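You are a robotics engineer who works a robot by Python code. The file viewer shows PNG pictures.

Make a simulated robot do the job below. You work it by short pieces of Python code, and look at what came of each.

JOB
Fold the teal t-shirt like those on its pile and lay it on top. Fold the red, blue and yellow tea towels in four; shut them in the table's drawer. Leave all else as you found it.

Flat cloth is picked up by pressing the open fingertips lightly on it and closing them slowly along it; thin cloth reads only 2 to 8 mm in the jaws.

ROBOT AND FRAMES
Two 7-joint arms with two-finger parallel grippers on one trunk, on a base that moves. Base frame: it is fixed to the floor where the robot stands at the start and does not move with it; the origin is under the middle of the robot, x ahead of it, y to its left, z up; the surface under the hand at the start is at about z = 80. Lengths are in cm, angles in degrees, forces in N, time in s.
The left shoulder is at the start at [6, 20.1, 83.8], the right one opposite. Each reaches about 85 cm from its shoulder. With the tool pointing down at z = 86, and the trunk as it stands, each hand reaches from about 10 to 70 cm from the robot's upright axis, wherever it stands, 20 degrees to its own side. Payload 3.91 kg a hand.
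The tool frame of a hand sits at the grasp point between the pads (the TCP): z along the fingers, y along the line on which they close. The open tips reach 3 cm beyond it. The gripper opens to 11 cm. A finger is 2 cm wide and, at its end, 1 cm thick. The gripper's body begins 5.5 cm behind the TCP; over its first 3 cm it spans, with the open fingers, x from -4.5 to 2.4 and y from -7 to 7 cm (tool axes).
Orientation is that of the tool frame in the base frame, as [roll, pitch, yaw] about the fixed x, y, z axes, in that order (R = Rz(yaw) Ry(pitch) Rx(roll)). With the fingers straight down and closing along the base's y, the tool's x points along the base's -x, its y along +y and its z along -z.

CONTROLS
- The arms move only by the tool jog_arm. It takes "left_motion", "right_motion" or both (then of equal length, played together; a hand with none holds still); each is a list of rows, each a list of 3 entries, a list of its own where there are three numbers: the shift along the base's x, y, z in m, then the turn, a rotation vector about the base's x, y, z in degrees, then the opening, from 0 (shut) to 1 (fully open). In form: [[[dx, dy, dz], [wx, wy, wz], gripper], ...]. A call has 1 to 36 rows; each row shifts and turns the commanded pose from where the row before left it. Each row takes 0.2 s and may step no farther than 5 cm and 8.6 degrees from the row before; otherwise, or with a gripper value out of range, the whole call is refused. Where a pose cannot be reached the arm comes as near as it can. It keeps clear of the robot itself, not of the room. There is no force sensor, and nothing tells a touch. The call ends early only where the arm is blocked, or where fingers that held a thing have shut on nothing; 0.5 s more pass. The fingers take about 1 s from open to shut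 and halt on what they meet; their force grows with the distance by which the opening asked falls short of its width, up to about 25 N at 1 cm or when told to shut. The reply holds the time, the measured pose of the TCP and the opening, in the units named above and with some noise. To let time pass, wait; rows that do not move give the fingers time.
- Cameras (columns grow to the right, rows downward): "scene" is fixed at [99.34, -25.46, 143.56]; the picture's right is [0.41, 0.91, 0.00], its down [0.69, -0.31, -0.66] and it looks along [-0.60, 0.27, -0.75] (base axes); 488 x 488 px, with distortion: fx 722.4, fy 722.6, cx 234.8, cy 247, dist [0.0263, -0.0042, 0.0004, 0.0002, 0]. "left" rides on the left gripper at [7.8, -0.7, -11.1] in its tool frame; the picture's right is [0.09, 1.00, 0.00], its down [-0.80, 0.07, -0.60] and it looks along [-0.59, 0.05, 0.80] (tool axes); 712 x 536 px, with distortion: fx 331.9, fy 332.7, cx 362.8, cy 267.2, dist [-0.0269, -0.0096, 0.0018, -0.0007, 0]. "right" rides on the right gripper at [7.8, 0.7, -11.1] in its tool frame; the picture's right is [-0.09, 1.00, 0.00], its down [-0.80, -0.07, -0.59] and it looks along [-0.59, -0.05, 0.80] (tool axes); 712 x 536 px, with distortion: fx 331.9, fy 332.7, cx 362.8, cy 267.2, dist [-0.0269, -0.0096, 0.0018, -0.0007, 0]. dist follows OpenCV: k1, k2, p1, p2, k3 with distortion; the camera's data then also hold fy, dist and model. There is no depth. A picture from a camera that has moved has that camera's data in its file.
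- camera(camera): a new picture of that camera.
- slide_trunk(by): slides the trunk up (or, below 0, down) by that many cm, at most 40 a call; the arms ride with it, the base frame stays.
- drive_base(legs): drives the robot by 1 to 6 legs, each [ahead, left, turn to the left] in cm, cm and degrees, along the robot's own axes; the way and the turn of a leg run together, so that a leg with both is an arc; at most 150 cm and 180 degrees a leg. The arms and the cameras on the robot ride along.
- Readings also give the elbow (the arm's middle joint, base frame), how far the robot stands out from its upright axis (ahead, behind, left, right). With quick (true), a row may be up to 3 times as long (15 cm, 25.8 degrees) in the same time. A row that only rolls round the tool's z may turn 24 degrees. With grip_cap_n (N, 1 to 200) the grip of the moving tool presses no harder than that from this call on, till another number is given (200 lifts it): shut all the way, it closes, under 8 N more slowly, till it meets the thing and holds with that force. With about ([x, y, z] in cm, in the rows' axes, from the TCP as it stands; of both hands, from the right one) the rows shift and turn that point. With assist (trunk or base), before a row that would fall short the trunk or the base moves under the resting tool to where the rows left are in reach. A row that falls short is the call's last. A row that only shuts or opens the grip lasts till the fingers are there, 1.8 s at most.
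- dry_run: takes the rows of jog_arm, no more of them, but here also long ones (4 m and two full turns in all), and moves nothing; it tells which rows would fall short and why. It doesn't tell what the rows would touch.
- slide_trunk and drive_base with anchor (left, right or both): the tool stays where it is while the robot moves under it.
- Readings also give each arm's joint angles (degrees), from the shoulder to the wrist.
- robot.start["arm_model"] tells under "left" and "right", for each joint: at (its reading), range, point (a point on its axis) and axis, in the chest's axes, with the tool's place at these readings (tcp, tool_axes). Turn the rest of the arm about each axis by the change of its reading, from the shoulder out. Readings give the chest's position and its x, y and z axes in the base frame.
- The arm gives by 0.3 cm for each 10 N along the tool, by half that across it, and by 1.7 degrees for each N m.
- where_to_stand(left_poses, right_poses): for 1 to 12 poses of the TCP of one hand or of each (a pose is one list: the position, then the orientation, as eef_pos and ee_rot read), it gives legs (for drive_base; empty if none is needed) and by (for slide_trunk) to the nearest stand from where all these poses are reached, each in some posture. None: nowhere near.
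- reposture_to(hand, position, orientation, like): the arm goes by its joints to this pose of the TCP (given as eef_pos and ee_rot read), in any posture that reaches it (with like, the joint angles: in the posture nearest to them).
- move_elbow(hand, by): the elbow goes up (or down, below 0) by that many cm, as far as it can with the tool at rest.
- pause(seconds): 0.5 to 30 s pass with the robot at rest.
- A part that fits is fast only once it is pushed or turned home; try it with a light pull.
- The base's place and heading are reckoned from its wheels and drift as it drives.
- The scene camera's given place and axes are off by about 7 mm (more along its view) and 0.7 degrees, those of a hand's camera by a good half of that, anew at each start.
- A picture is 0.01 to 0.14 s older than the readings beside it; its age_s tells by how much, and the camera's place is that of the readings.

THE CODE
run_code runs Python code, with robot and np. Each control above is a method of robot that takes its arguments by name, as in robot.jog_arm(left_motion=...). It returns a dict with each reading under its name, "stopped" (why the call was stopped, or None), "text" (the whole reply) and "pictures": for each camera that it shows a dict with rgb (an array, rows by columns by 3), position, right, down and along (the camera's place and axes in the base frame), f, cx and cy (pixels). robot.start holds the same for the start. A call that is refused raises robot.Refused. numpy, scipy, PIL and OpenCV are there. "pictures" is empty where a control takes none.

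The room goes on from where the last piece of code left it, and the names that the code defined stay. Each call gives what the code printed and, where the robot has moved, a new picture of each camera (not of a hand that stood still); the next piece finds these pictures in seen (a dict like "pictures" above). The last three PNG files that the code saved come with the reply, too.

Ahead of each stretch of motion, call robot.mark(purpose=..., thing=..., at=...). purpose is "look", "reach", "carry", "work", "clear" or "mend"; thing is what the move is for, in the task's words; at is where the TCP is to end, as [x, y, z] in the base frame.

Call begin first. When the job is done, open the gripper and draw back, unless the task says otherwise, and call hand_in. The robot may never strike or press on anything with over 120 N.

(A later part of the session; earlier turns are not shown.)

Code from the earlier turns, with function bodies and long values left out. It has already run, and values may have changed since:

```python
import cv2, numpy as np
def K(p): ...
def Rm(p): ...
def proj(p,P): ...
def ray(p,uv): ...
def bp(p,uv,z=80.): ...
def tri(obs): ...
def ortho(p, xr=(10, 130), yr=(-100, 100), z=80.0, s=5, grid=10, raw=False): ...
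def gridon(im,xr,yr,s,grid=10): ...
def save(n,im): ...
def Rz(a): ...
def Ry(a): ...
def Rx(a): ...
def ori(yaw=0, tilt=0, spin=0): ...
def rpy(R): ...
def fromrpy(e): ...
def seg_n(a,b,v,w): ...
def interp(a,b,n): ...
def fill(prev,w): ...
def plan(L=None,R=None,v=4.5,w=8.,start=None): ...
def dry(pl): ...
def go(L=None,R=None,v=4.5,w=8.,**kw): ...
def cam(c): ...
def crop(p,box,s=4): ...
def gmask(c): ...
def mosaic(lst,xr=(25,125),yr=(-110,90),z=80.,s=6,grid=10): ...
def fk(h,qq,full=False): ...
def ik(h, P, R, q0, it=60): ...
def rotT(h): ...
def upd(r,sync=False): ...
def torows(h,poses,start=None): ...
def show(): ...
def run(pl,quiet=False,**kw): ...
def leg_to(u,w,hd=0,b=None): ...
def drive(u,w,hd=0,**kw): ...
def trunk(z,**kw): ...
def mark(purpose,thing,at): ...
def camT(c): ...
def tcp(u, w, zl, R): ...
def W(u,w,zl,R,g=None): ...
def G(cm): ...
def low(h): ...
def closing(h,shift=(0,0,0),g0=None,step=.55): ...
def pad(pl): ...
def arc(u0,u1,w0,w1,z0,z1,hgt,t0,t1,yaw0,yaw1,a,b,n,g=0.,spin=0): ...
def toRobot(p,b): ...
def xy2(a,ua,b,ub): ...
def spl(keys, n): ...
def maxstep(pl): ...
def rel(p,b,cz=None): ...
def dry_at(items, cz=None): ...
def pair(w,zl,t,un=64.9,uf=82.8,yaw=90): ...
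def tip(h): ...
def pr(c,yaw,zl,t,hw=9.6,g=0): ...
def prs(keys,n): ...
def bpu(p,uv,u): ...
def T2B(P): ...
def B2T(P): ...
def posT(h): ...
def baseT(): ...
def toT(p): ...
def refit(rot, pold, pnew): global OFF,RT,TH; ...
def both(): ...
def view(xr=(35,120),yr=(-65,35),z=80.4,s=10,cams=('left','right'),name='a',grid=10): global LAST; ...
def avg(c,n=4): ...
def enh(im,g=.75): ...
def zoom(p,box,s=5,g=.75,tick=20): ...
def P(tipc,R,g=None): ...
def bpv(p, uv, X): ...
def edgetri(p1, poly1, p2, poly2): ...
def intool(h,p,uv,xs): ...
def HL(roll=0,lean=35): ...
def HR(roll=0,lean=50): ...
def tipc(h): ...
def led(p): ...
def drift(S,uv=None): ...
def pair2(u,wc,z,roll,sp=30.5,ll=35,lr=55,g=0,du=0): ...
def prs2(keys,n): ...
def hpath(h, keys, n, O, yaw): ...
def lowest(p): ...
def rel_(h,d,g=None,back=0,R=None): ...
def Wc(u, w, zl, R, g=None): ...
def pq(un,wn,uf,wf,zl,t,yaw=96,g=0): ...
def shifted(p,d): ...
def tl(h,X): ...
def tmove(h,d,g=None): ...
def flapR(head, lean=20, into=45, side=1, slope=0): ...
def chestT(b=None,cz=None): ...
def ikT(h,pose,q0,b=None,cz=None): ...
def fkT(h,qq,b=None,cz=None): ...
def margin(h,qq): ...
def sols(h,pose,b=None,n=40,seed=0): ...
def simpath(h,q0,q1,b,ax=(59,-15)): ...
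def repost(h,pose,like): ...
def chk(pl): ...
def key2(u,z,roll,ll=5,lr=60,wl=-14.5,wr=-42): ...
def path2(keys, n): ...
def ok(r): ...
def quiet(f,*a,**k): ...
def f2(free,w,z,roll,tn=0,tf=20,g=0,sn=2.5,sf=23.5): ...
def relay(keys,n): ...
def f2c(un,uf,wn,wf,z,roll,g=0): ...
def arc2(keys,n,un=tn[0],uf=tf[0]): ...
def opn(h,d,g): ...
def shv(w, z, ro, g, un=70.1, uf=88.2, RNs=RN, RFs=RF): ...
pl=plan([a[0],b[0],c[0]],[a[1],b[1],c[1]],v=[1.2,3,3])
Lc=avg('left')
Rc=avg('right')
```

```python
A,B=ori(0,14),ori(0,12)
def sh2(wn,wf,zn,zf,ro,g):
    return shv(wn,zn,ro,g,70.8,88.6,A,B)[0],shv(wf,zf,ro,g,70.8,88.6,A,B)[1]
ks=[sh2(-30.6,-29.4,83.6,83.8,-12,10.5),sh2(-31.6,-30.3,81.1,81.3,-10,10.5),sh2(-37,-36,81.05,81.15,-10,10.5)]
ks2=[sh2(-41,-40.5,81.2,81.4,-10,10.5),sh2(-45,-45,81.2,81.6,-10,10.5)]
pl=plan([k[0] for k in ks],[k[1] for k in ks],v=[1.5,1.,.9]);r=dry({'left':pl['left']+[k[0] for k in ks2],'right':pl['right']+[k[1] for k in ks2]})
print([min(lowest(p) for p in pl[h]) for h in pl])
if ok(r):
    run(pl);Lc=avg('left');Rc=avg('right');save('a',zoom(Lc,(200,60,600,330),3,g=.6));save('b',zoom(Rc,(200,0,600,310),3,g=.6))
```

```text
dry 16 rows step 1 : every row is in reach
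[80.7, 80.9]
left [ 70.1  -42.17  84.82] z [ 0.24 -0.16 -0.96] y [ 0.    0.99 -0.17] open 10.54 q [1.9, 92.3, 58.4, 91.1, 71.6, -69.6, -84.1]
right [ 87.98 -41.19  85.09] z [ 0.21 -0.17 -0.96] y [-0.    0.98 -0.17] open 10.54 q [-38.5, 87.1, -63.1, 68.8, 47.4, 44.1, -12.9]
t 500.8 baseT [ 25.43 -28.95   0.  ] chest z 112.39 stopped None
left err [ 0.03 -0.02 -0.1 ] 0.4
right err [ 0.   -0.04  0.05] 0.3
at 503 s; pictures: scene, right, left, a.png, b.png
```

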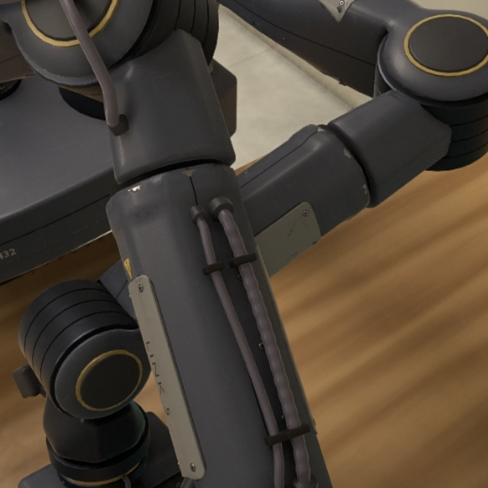

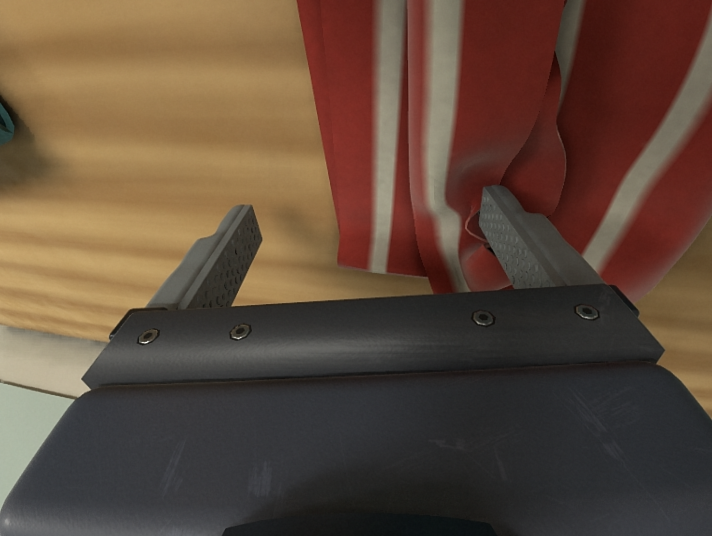

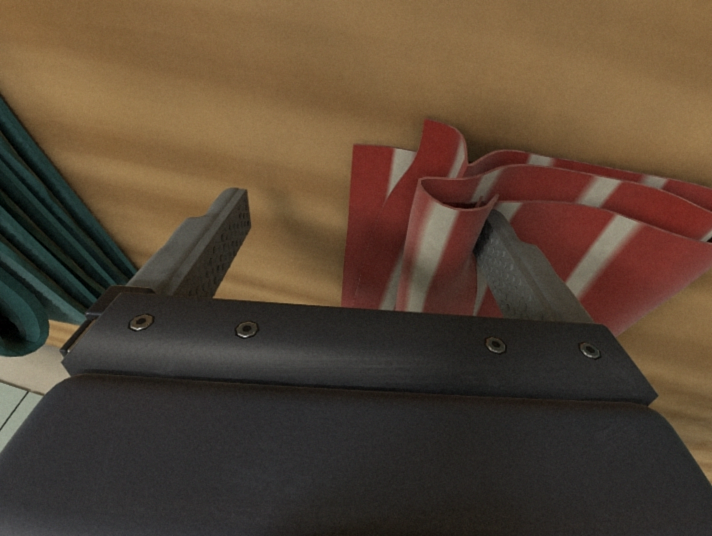

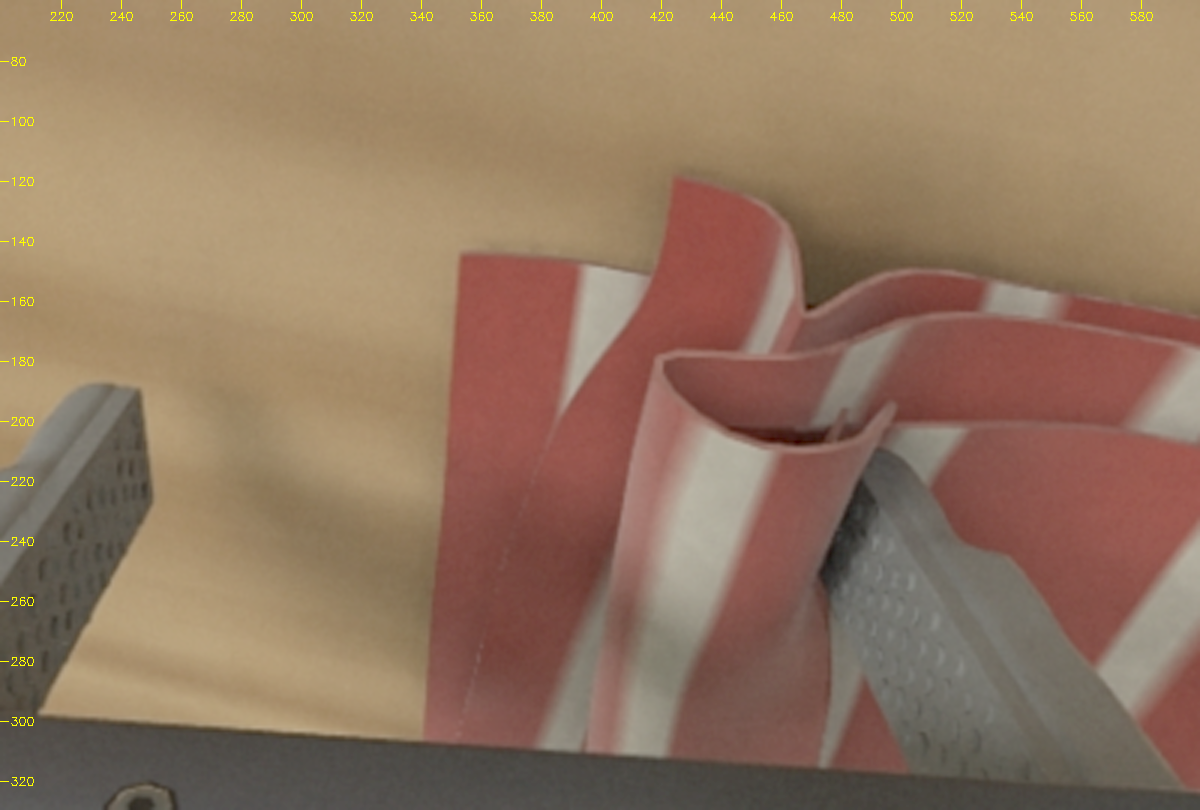

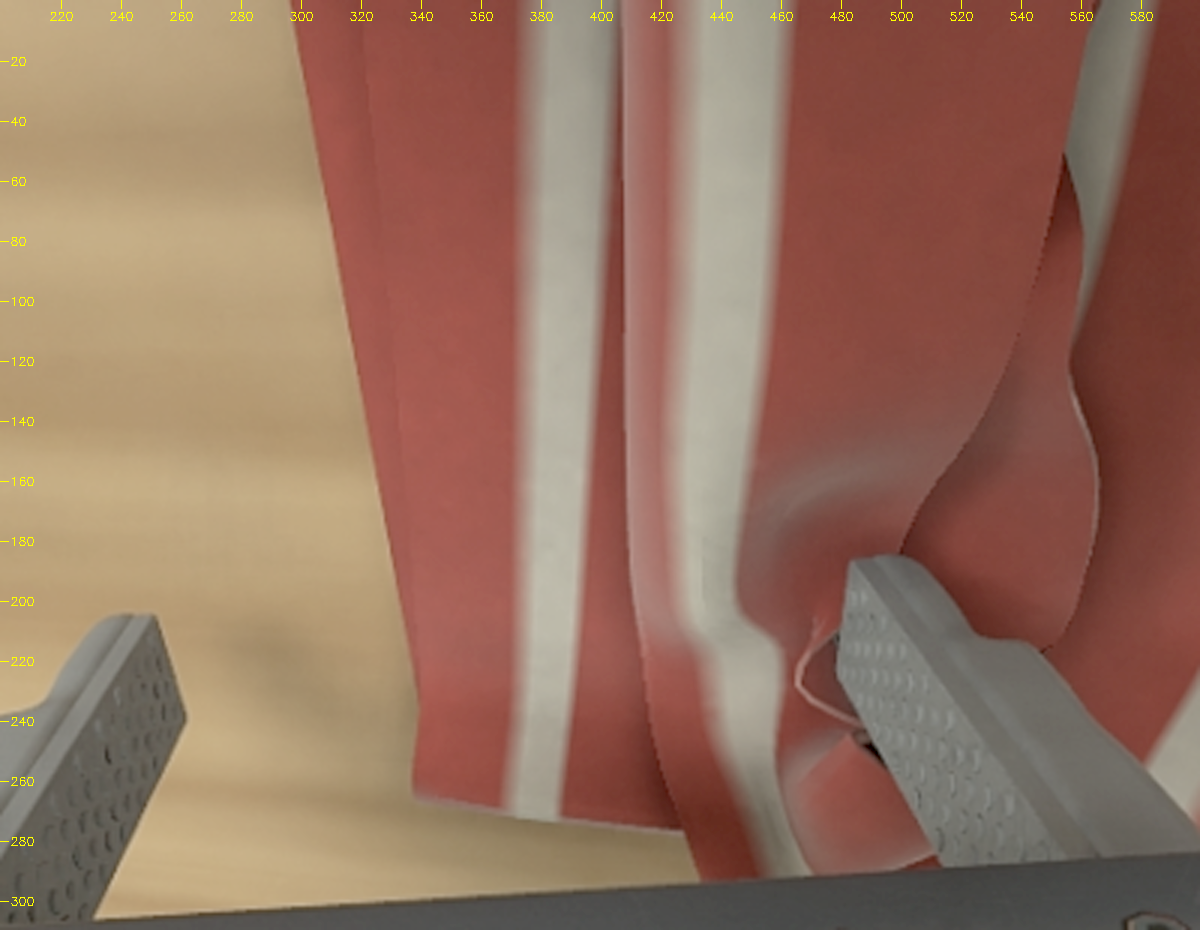

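```python
k=sh2(-41,-40,81.3,81.05,-10,10.5)
go([k[0]],[k[1]],v=.8);Lc=avg('left');Rc=avg('right');save('a',zoom(Lc,(260,60,660,330),3,g=.6));save('b',zoom(Rc,(260,0,660,310),3,g=.6))
```

```text
left [ 70.08 -46.22  85.04] z [ 0.24 -0.16 -0.96] y [ 0.01  0.99 -0.17] open 10.54 q [-4.1, 95.3, 59.8, 84.3, 72.2, -70.6, -84.7]
right [ 87.93 -45.19  84.97] z [ 0.21 -0.17 -0.96] y [-0.    0.98 -0.17] open 10.54 q [-35.1, 85.2, -62.9, 71.1, 48.7, 42.0, -18.8]
t 504.5 baseT [ 25.43 -28.95   0.  ] chest z 112.47 stopped None
left err [ 0.   -0.06 -0.13] 0.5
right err [-0.05 -0.04  0.03] 0.2
at 504 s; pictures: scene, right, left, a.png, b.png
```

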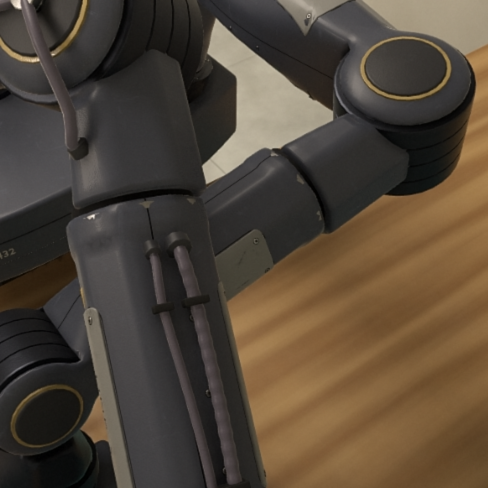

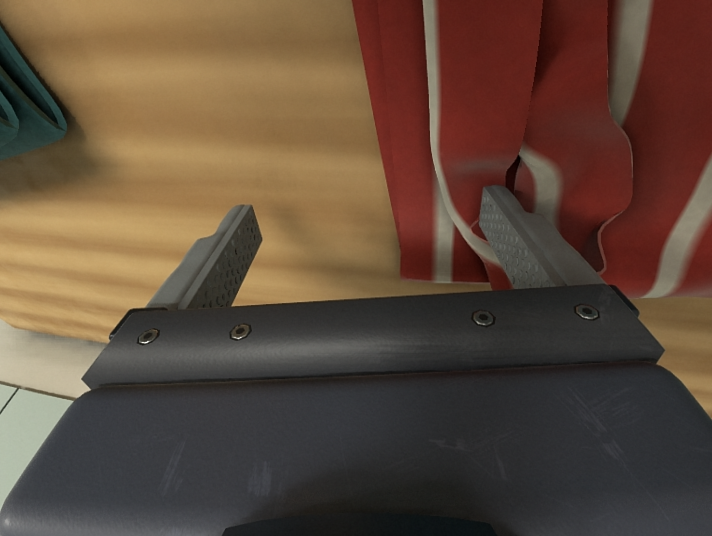

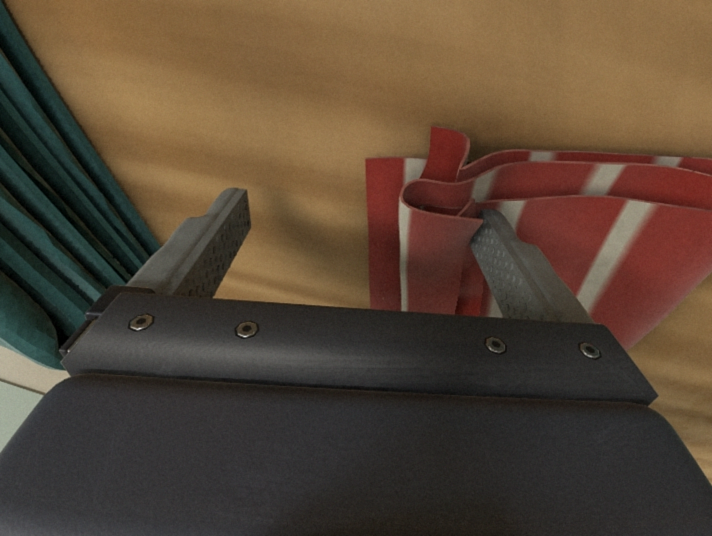

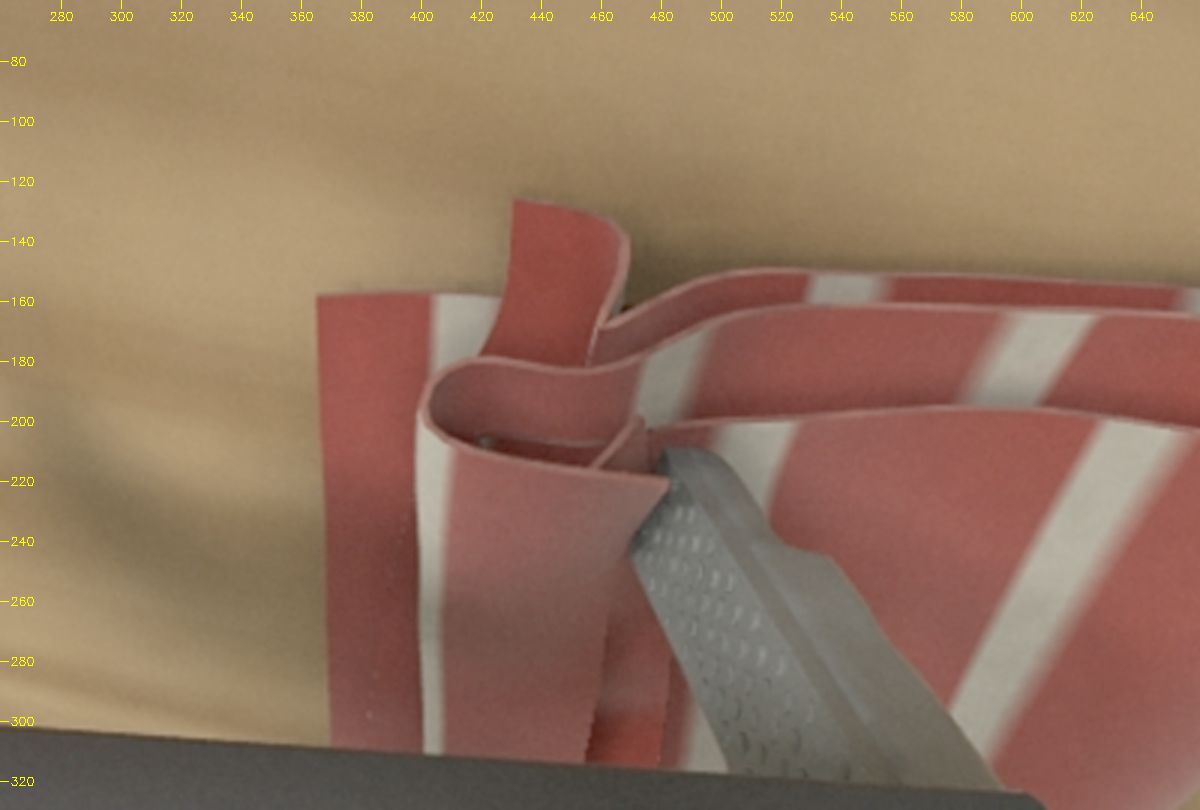

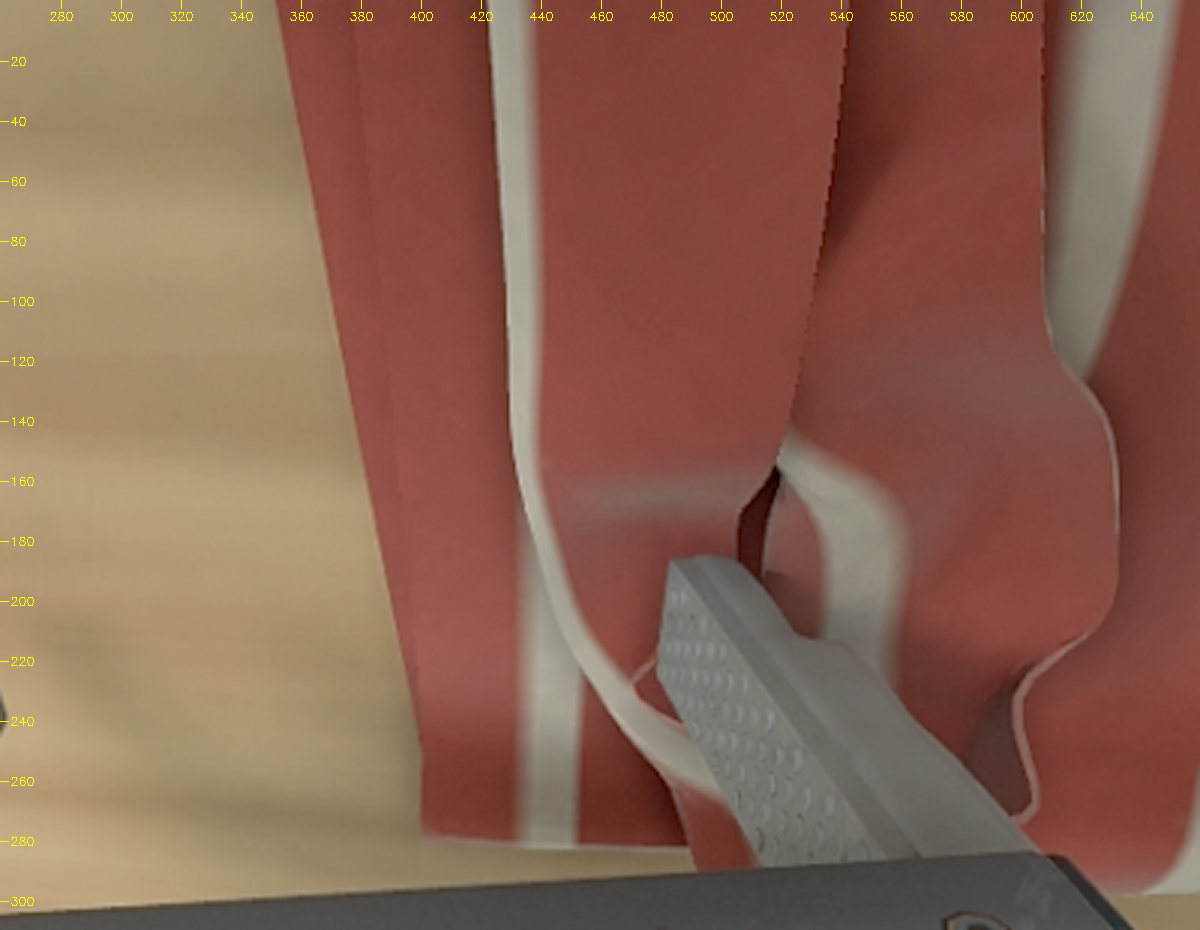

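```python
def cl(u,w,z,ro,R0_,g=0):
    R=Rx(ro)@R0_;return P(np.array([u,w,z])-R[:,1]*(g/2+.5),R,G(g))
Lw=[cl(70.8,-40,82.2,-10,A,10.5),cl(70.8,-38,85,-12,A,7),cl(71,-36.5,84.5,-14,A,0)]
Rw=[cl(88.6,-40,82.8,-10,B,10.5),cl(89.5,-36,85.5,-12,B,7),cl(90.5,-31.5,85,-14,B,0)]
pl=plan(Lw,Rw,v=[1.2,1.8,1.5]);r=dry(pl)
if ok(r):
    run(pl);Lc=avg('left');Rc=avg('right');save('a',zoom(Lc,(160,30,560,300),3,g=.6));save('b',zoom(Rc,(160,0,560,310),3,g=.6))
```

```text
dry 12 rows step 1 : every row is in reach
left [ 70.31 -36.26  87.3 ] z [ 0.24 -0.23 -0.94] y [ 0.01  0.97 -0.24] open 0.0 q [16.7, 93.3, 67.8, 101.9, 66.9, -75.1, -89.1]
right [ 89.8  -31.27  88.03] z [ 0.21 -0.23 -0.95] y [ 0.    0.97 -0.24] open 0.0 q [-43.2, 92.8, -67.0, 51.7, 40.1, 57.8, 6.4]
t 507.7 baseT [ 25.43 -28.95   0.  ] chest z 112.35 stopped None
left err [ 0.04  0.02 -0.15] 0.4
right err [-0.08  0.01  0.06] 0.2
at 508 s; pictures: scene, right, left, a.png, b.png
```

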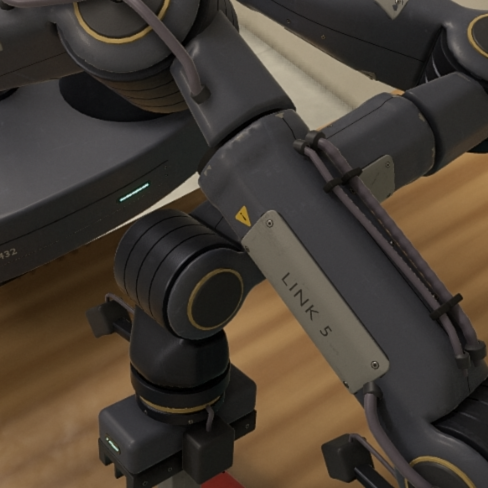

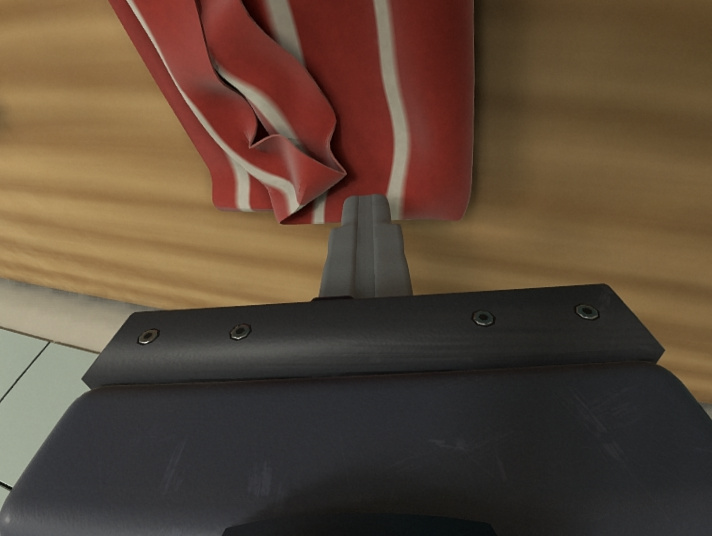

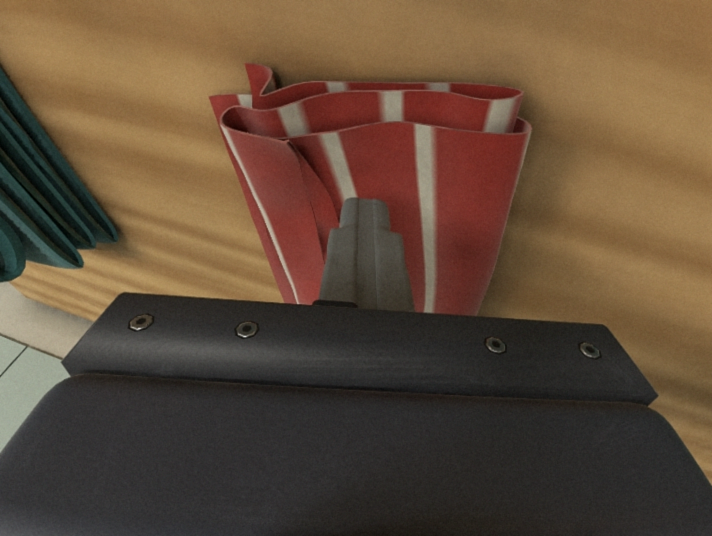

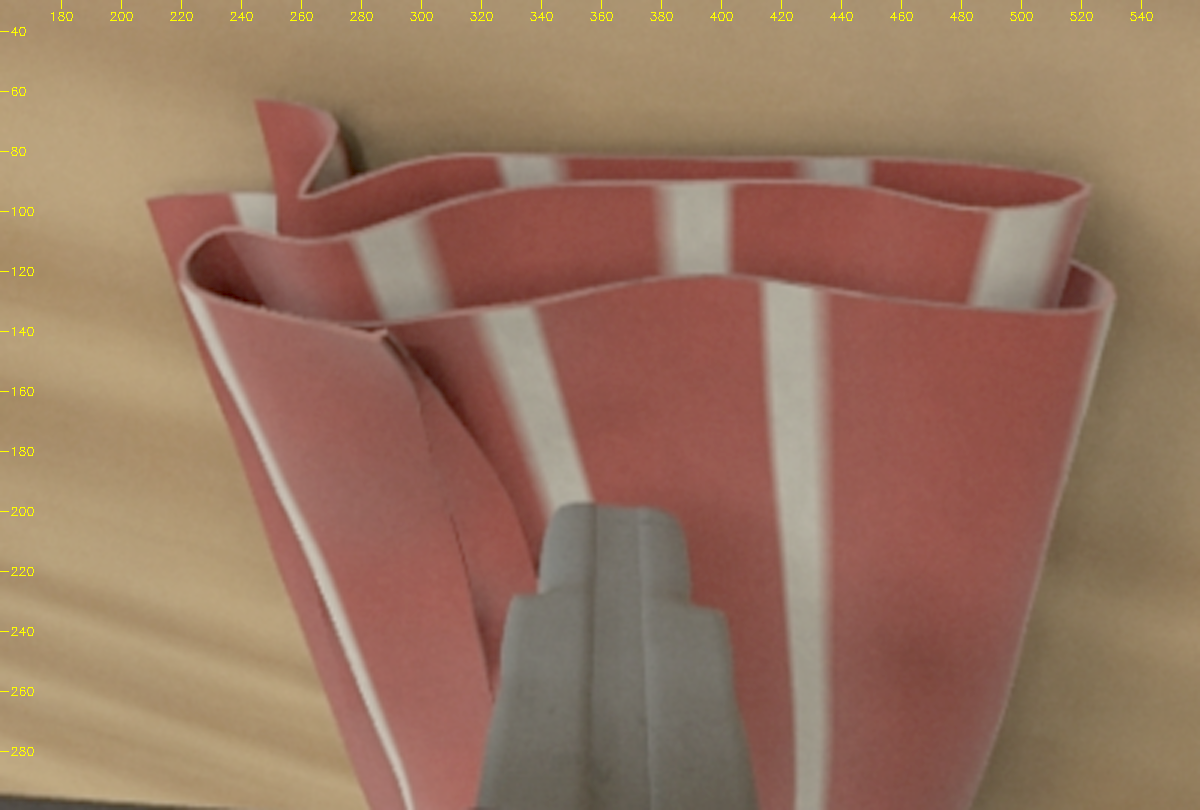

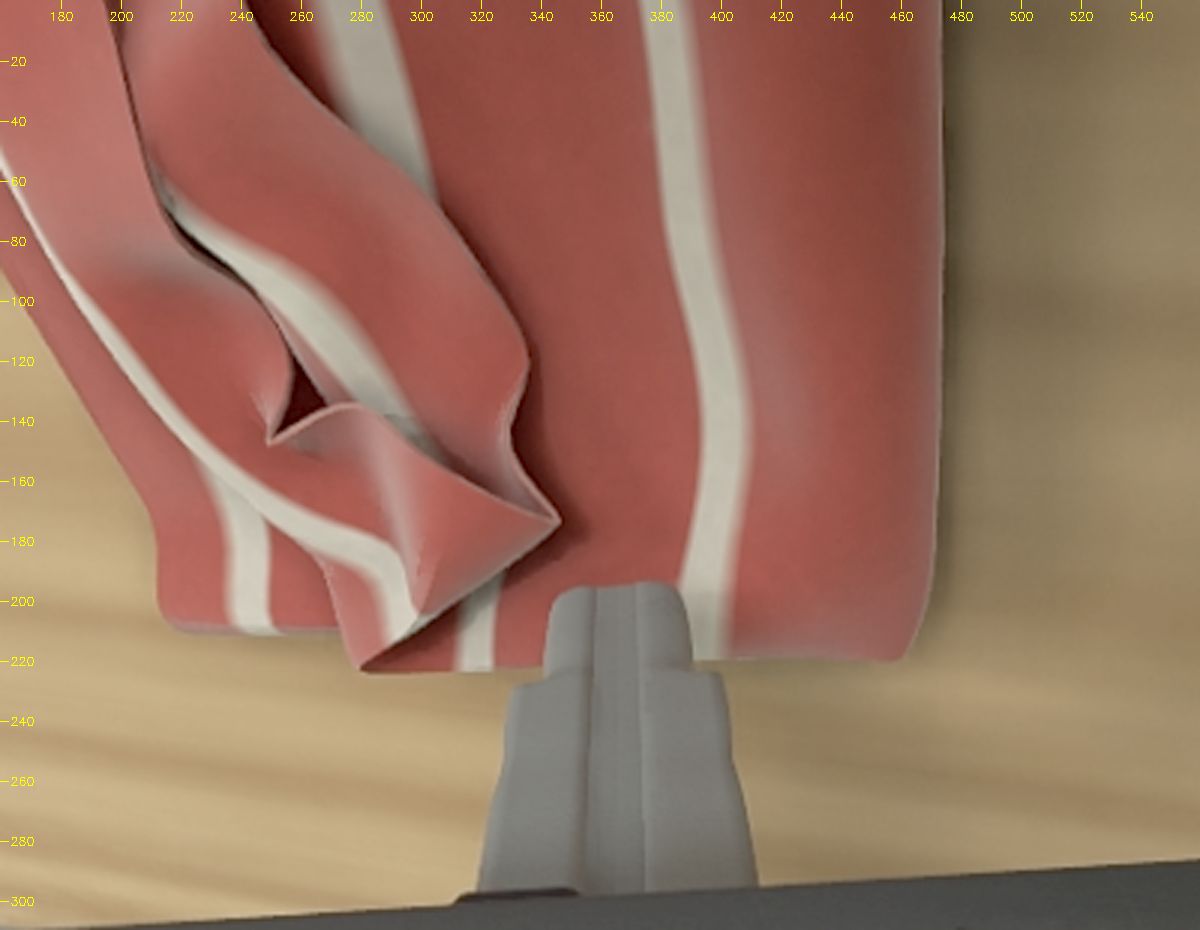

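```python
for z in (81,82,83): print(z,bp(Rc,[(345,173),(335,120),(305,65),(245,5),(280,222),(460,218),(214,205)],z).tolist())
for z in (81,82,83): print(z,bp(Lc,[(290,140),(315,175),(338,220),(222,120),(525,130),(209,96)],z).tolist())
save('a',np.hstack([ortho(Lc,(60,100),(-52,-20),81.2,20,2),ortho(Rc,(60,100),(-52,-20),81.2,20,2)]))
```

```text
81 [[90.43, -33.99, 81.0], [87.31, -34.11, 81.0], [84.71, -35.16, 81.0], [82.25, -37.37, 81.0], [94.73, -39.37, 81.0], [93.12, -27.19, 81.0], [93.61, -44.23, 81.0]]
82 [[89.77, -33.63, 82.0], [86.84, -33.75, 82.0], [84.4, -34.74, 82.0], [82.1, -36.81, 82.0], [93.79, -38.67, 82.0], [92.29, -27.26, 82.0], [92.74, -43.23, 82.0]]
83 [[89.1, -33.28, 83.0], [86.37, -33.39, 83.0], [84.09, -34.31, 83.0], [81.94, -36.24, 83.0], [92.85, -37.98, 83.0], [91.45, -27.33, 83.0], [91.88, -42.23, 83.0]]
81 [[69.71, -42.21, 81.0], [71.6, -40.84, 81.0], [74.65, -39.37, 81.0], [69.37, -46.19, 81.0], [66.67, -30.98, 81.0], [68.14, -46.63, 81.0]]
82 [[69.08, -41.73, 82.0], [70.85, -40.44, 82.0], [73.69, -39.07, 82.0], [68.76, -45.44, 82.0], [66.24, -31.23, 82.0], [67.61, -45.85, 82.0]]
83 [[68.45, -41.24, 83.0], [70.09, -40.05, 83.0], [72.74, -38.77, 83.0], [68.15, -44.7, 83.0], [65.81, -31.48, 83.0], [67.08, -45.08, 83.0]]
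at 508 s; pictures: a.png
```

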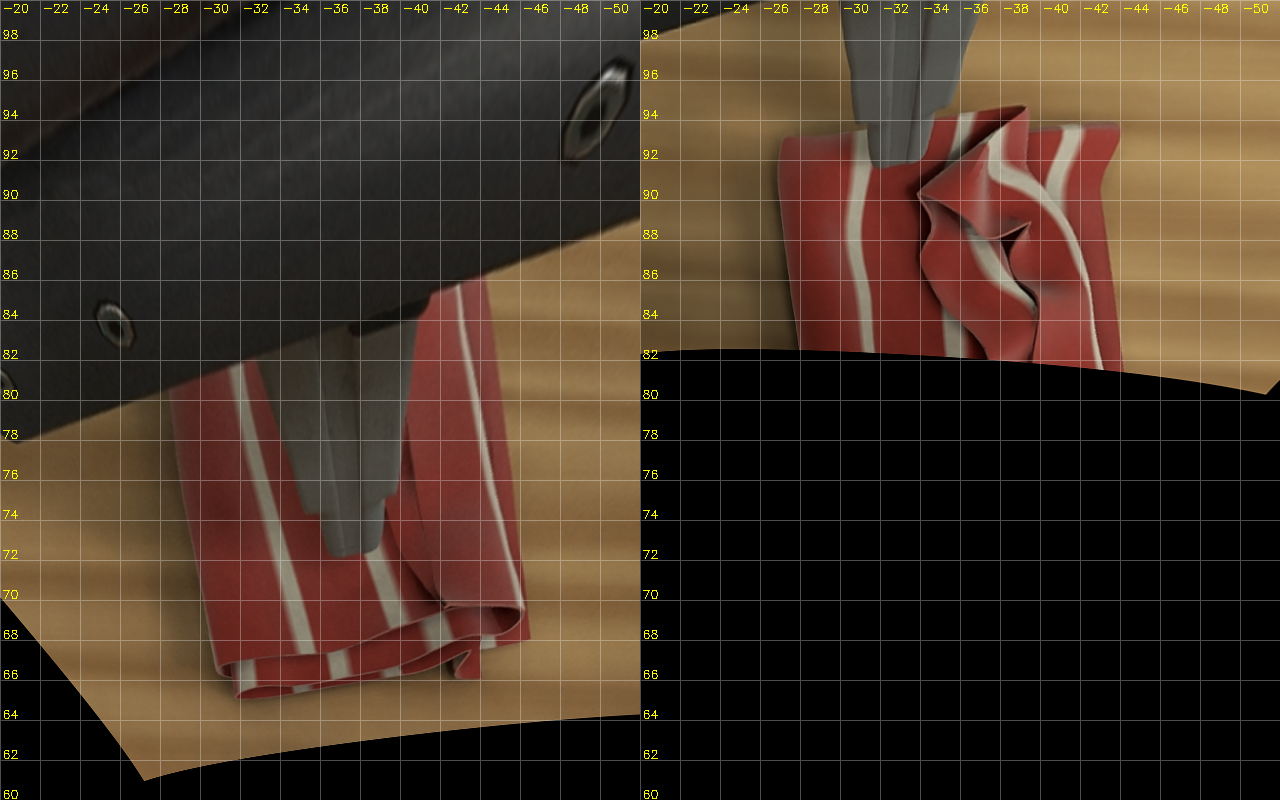

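```python
def cly(u,w,z,ro,R0_,g,yaw):
    R=Rz(yaw)@Rx(ro)@R0_;return list(P(np.array([u,w,z])-R[:,1]*(g/2+.5),R,G(g)))
ks=[(0,-14),(1.3,-14),(2.3,-14),(3.3,-14),(4.3,-14),(5.3,-13),(6.3,-11),(7.3,-8),(8.3,-6),(9.3,-4),(10.3,-2.5),(11,-2)]
pn,pf=(71.3,-37.9),(89.3,-31.1)
d1=plan([cly(*pn,82.5,-14,A,0,6),cly(*pn,80.62,-14,A,0,6)],[cly(*pf,83,-14,B,0,14),cly(*pf,80.62,-14,B,0,14)],v=[1.5,.7])
d2={'left':[cly(*pn,80.62+.008*(-14-ro),ro,A,g,6) for g,ro in ks],'right':[cly(*pf,80.62+.008*(-14-ro),ro,B,g,14) for g,ro in ks]}
r=dry({h:d1[h]+d2[h] for h in d1})
if ok(r):
    run(d1);print(lowest([posT('left'),rotT('left'),0]),lowest([posT('right'),rotT('right'),0]))
    Lc=avg('left');Rc=avg('right');save('a',zoom(Lc,(160,30,560,300),3,g=.6));save('b',zoom(Rc,(160,0,560,310),3,g=.6))
```

```text
dry 18 rows step 1 : every row is in reach
left [ 70.62 -37.77  83.55] z [ 0.27 -0.2  -0.94] y [-0.09  0.97 -0.23] open 0.0 q [14.4, 97.9, 64.2, 97.9, 61.1, -74.0, -81.9]
right [ 88.52 -31.    83.66] z [ 0.26 -0.18 -0.95] y [-0.24  0.94 -0.24] open 0.0 q [-43.9, 93.2, -60.3, 59.0, 40.2, 45.4, -9.1]
t 509.3 baseT [ 25.43 -28.95   0.  ] chest z 112.41 stopped None
left err [ 0.06 -0.01 -0.02] 0.7
right err [-0.12  0.03  0.07] 0.2
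80.3 80.4
at 509 s; pictures: scene, right, left, a.png, b.png
```

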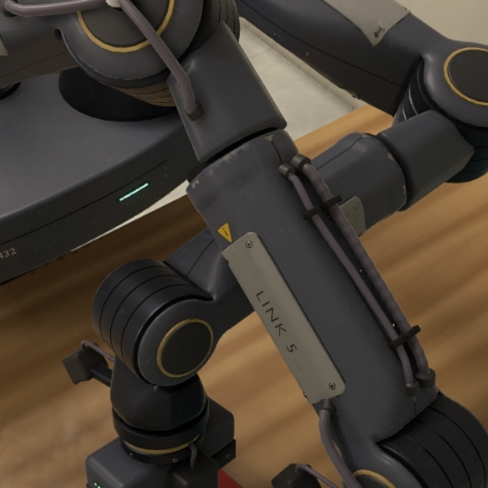

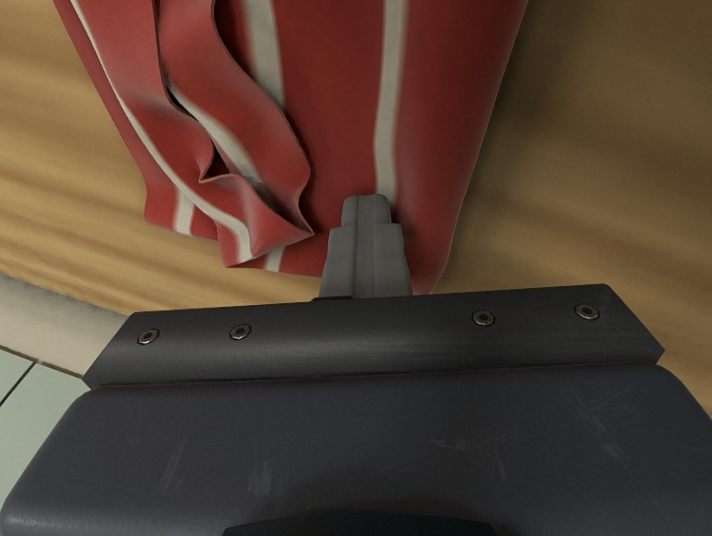

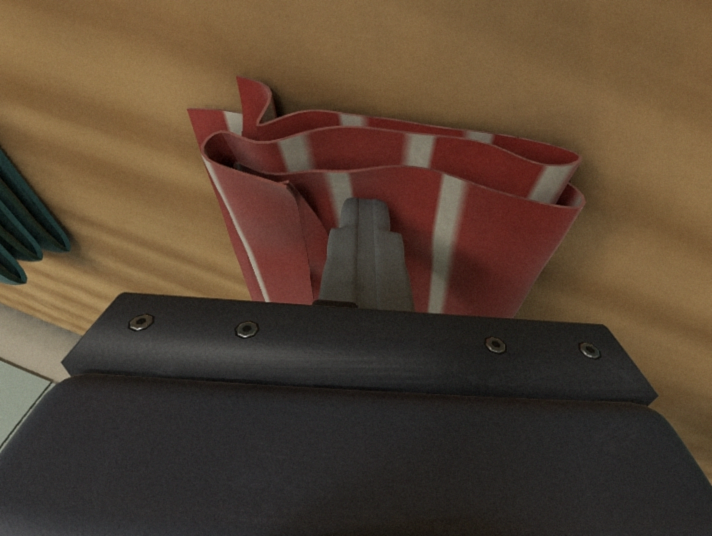

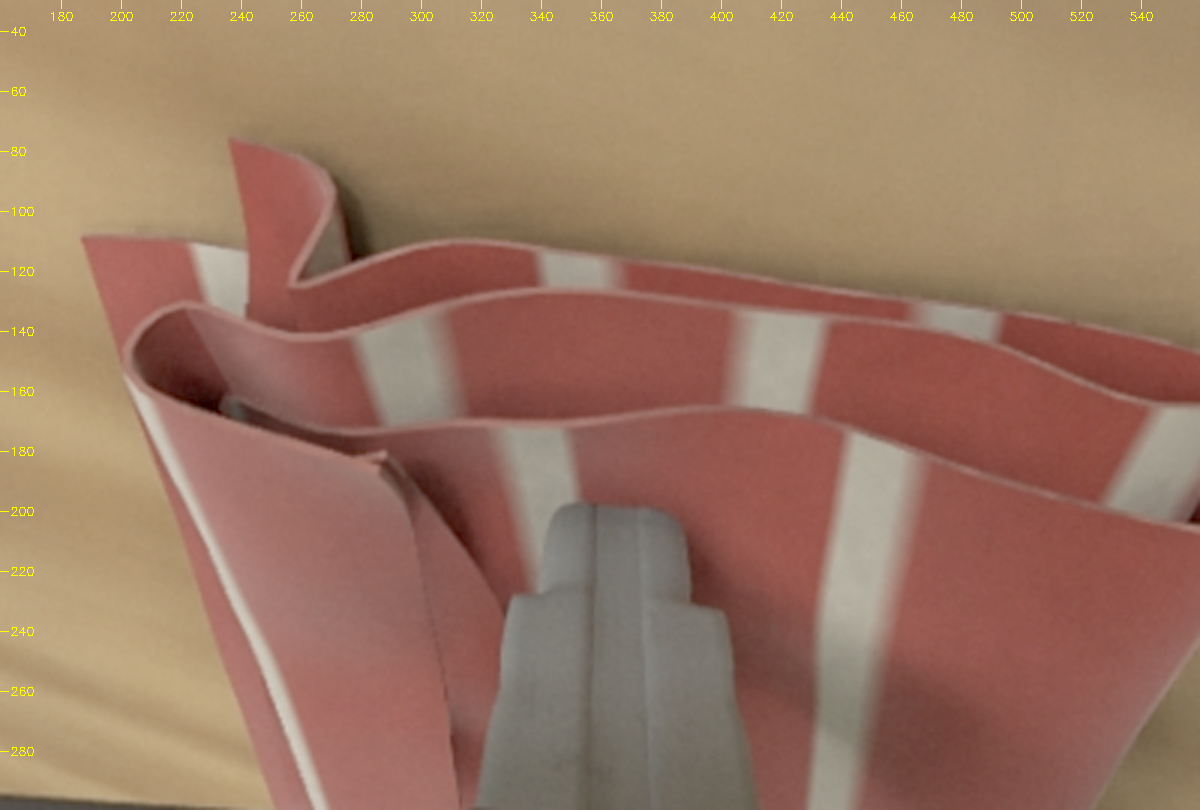

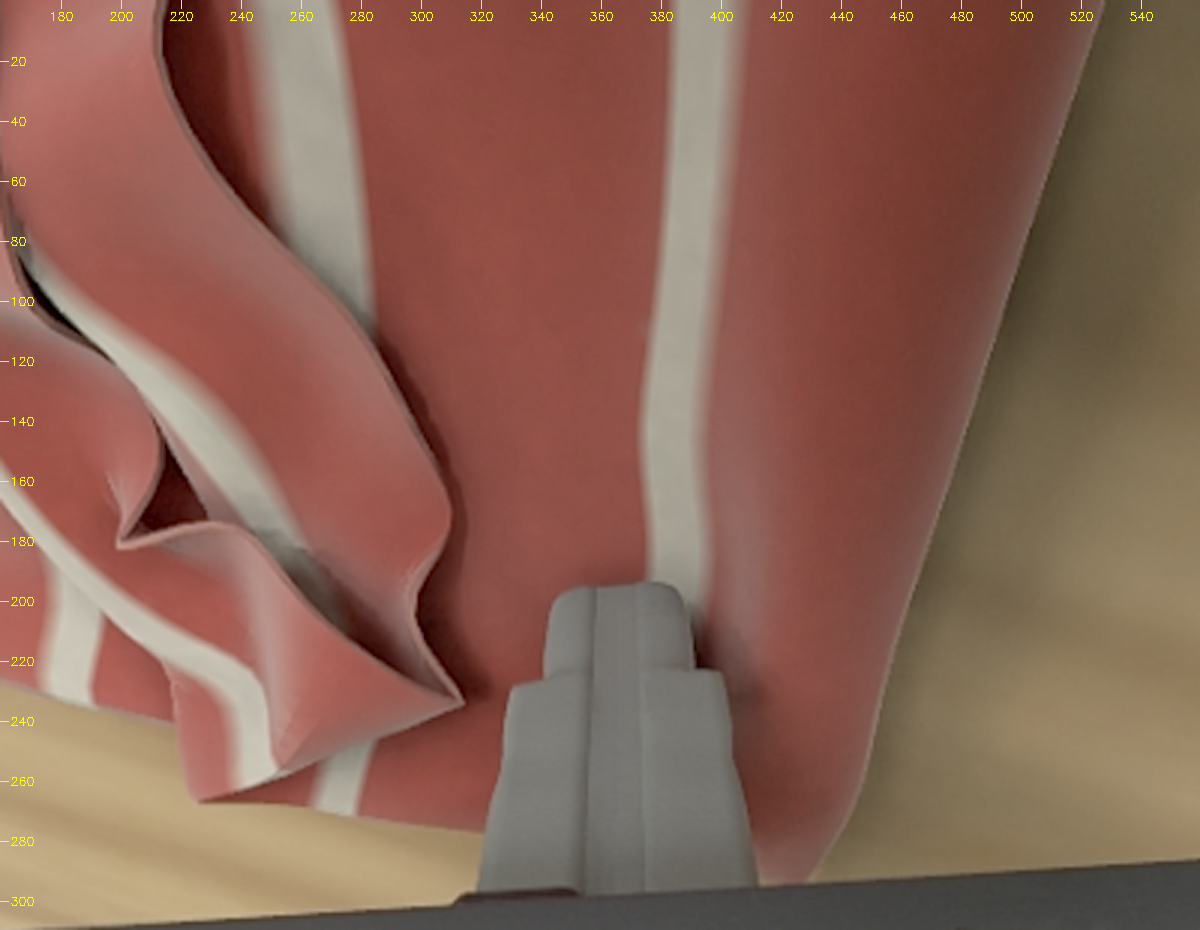

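```python
def zc(ro): return 80.13+.22+.5*abs(np.sin(np.radians(ro)))
ks=[(0,-9),(1.3,-6),(2.0,-5),(2.7,-6),(3.4,-8),(4.1,-11),(4.8,-13),(5.6,-14),(6.4,-14),(6.4,-14)]
d2={'left':[cly(*pn,zc(ro)+.03,ro,A,g,6) for g,ro in ks],'right':[cly(*pf,zc(ro),ro,B,g,14) for g,ro in ks]}
r=dry(d2)
if ok(r):
    run(d2);Lc=avg('left');Rc=avg('right');save('a',zoom(Lc,(160,30,560,300),3,g=.6));save('b',zoom(Rc,(160,0,560,310),3,g=.6))
```

```text
dry 10 rows step 1 : every row is in reach
left [ 70.88 -40.77  84.29] z [ 0.26 -0.19 -0.94] y [-0.1   0.97 -0.23] open 6.4 q [9.0, 99.1, 65.8, 93.2, 62.5, -75.3, -81.4]
right [ 89.33 -34.03  84.34] z [ 0.26 -0.17 -0.95] y [-0.24  0.94 -0.24] open 6.37 q [-41.4, 91.0, -60.5, 60.5, 41.1, 44.7, -13.7]
t 511.5 baseT [ 25.43 -28.95   0.  ] chest z 112.31 stopped None
left err [-0.    0.08  0.07] 0.9
right err [-0.06  0.02  0.13] 0.3
at 512 s; pictures: scene, right, left, a.png, b.png
```

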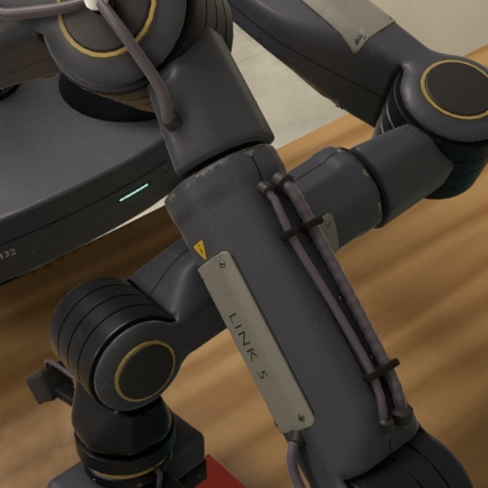

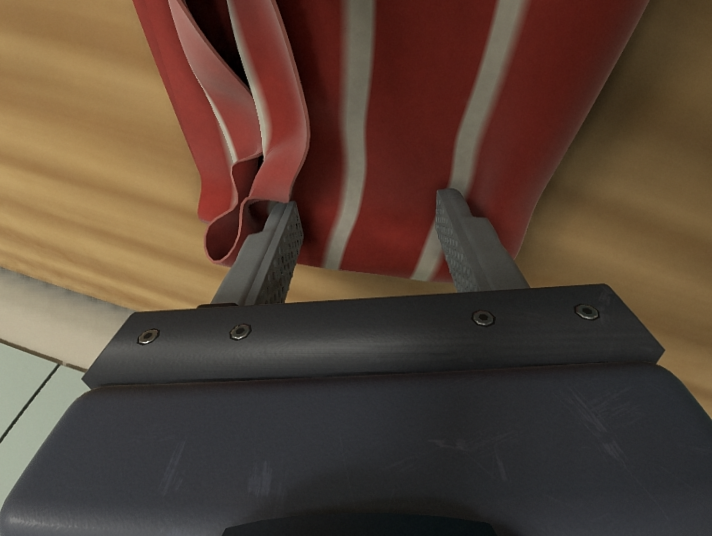

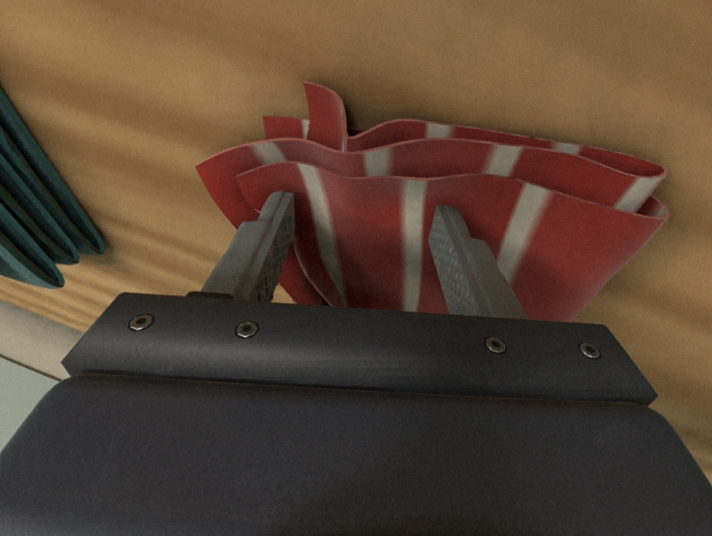

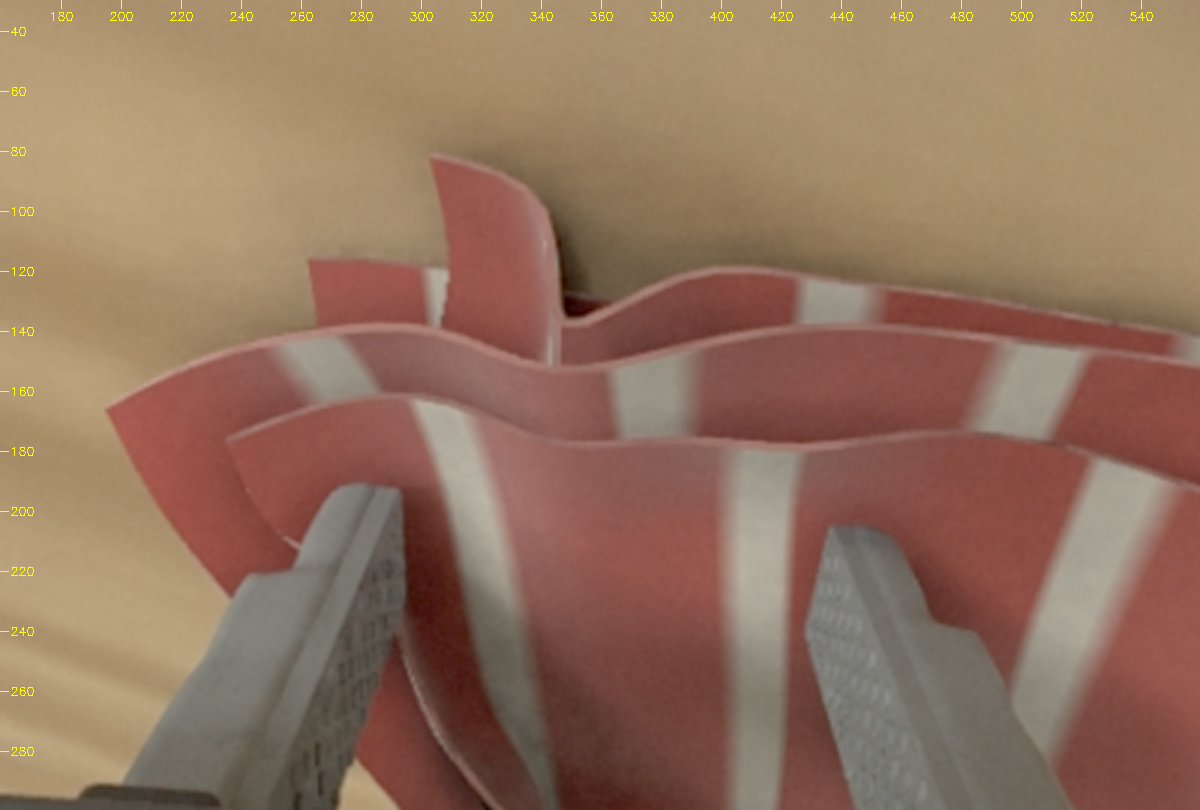

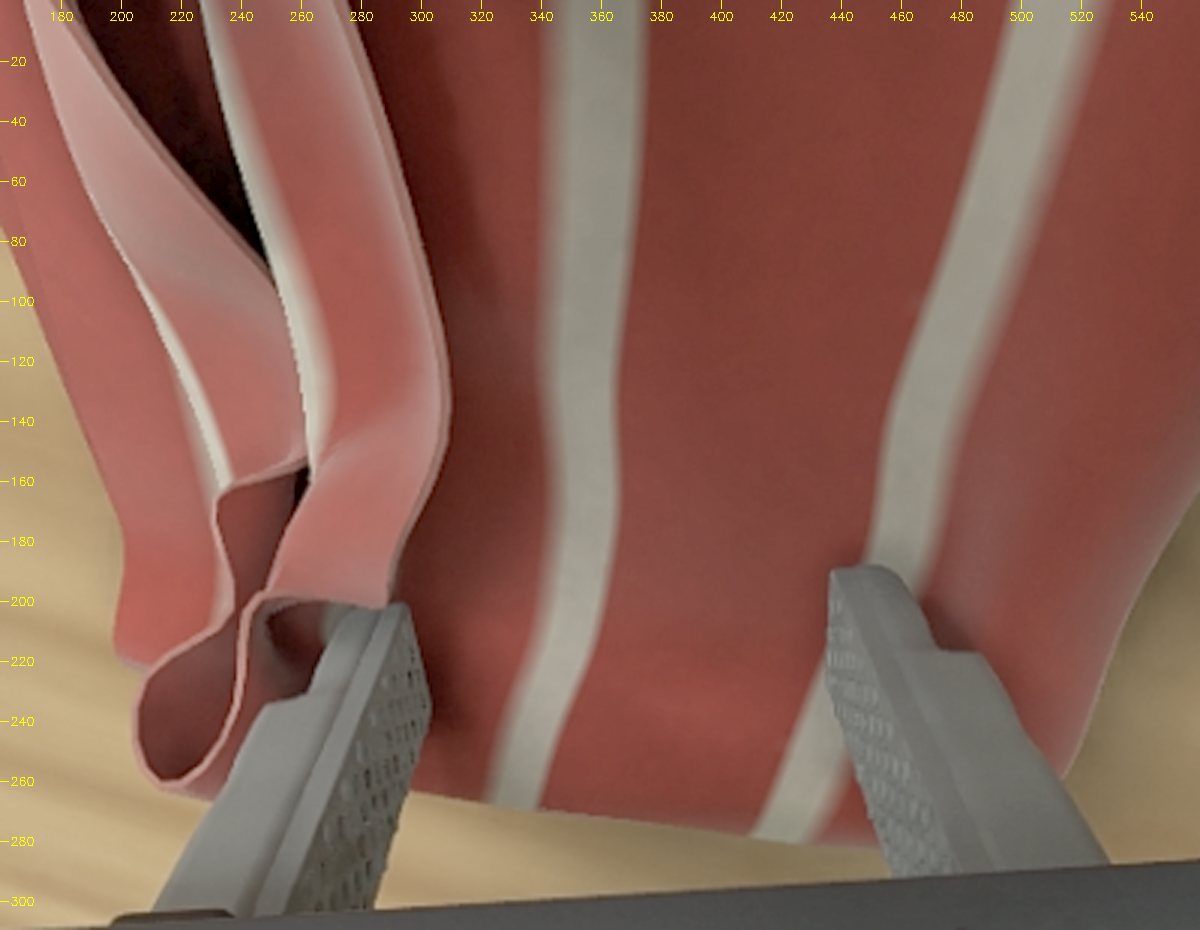

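```python
ks=[(7.2,-13,11),(8,-11,8),(8.8,-9,5),(9.6,-7,3),(10.3,-5,1),(11,-4,0),(11,-4,0)]
d2={'left':[cly(*pn,zc(ro)+.03,ro,A,min(g,9),6) for g,ro,y in ks],'right':[cly(*pf,zc(ro),ro,B,g,y) for g,ro,y in ks]}
r=dry(d2)
if ok(r):
    run(d2);Lc=avg('left');Rc=avg('right')
```

```text
dry 7 rows step 1 : every row is in reach
left [ 71.07 -42.79  83.72] z [ 0.25 -0.03 -0.97] y [-0.1   0.99 -0.05] open 8.99 q [-0.9, 99.8, 64.3, 83.2, 67.1, -81.9, -83.5]
right [ 88.58 -36.94  83.85] z [ 0.21 -0.06 -0.98] y [-0.    1.   -0.06] open 10.99 q [-36.8, 86.4, -57.0, 64.8, 46.8, 43.8, -9.8]
t 513.4 baseT [ 25.43 -28.95   0.  ] chest z 112.31 stopped None
left err [-0.01 -0.06  0.05] 0.9
right err [-0.1  -0.06  0.12] 0.3
at 513 s; pictures: scene, right, left
```

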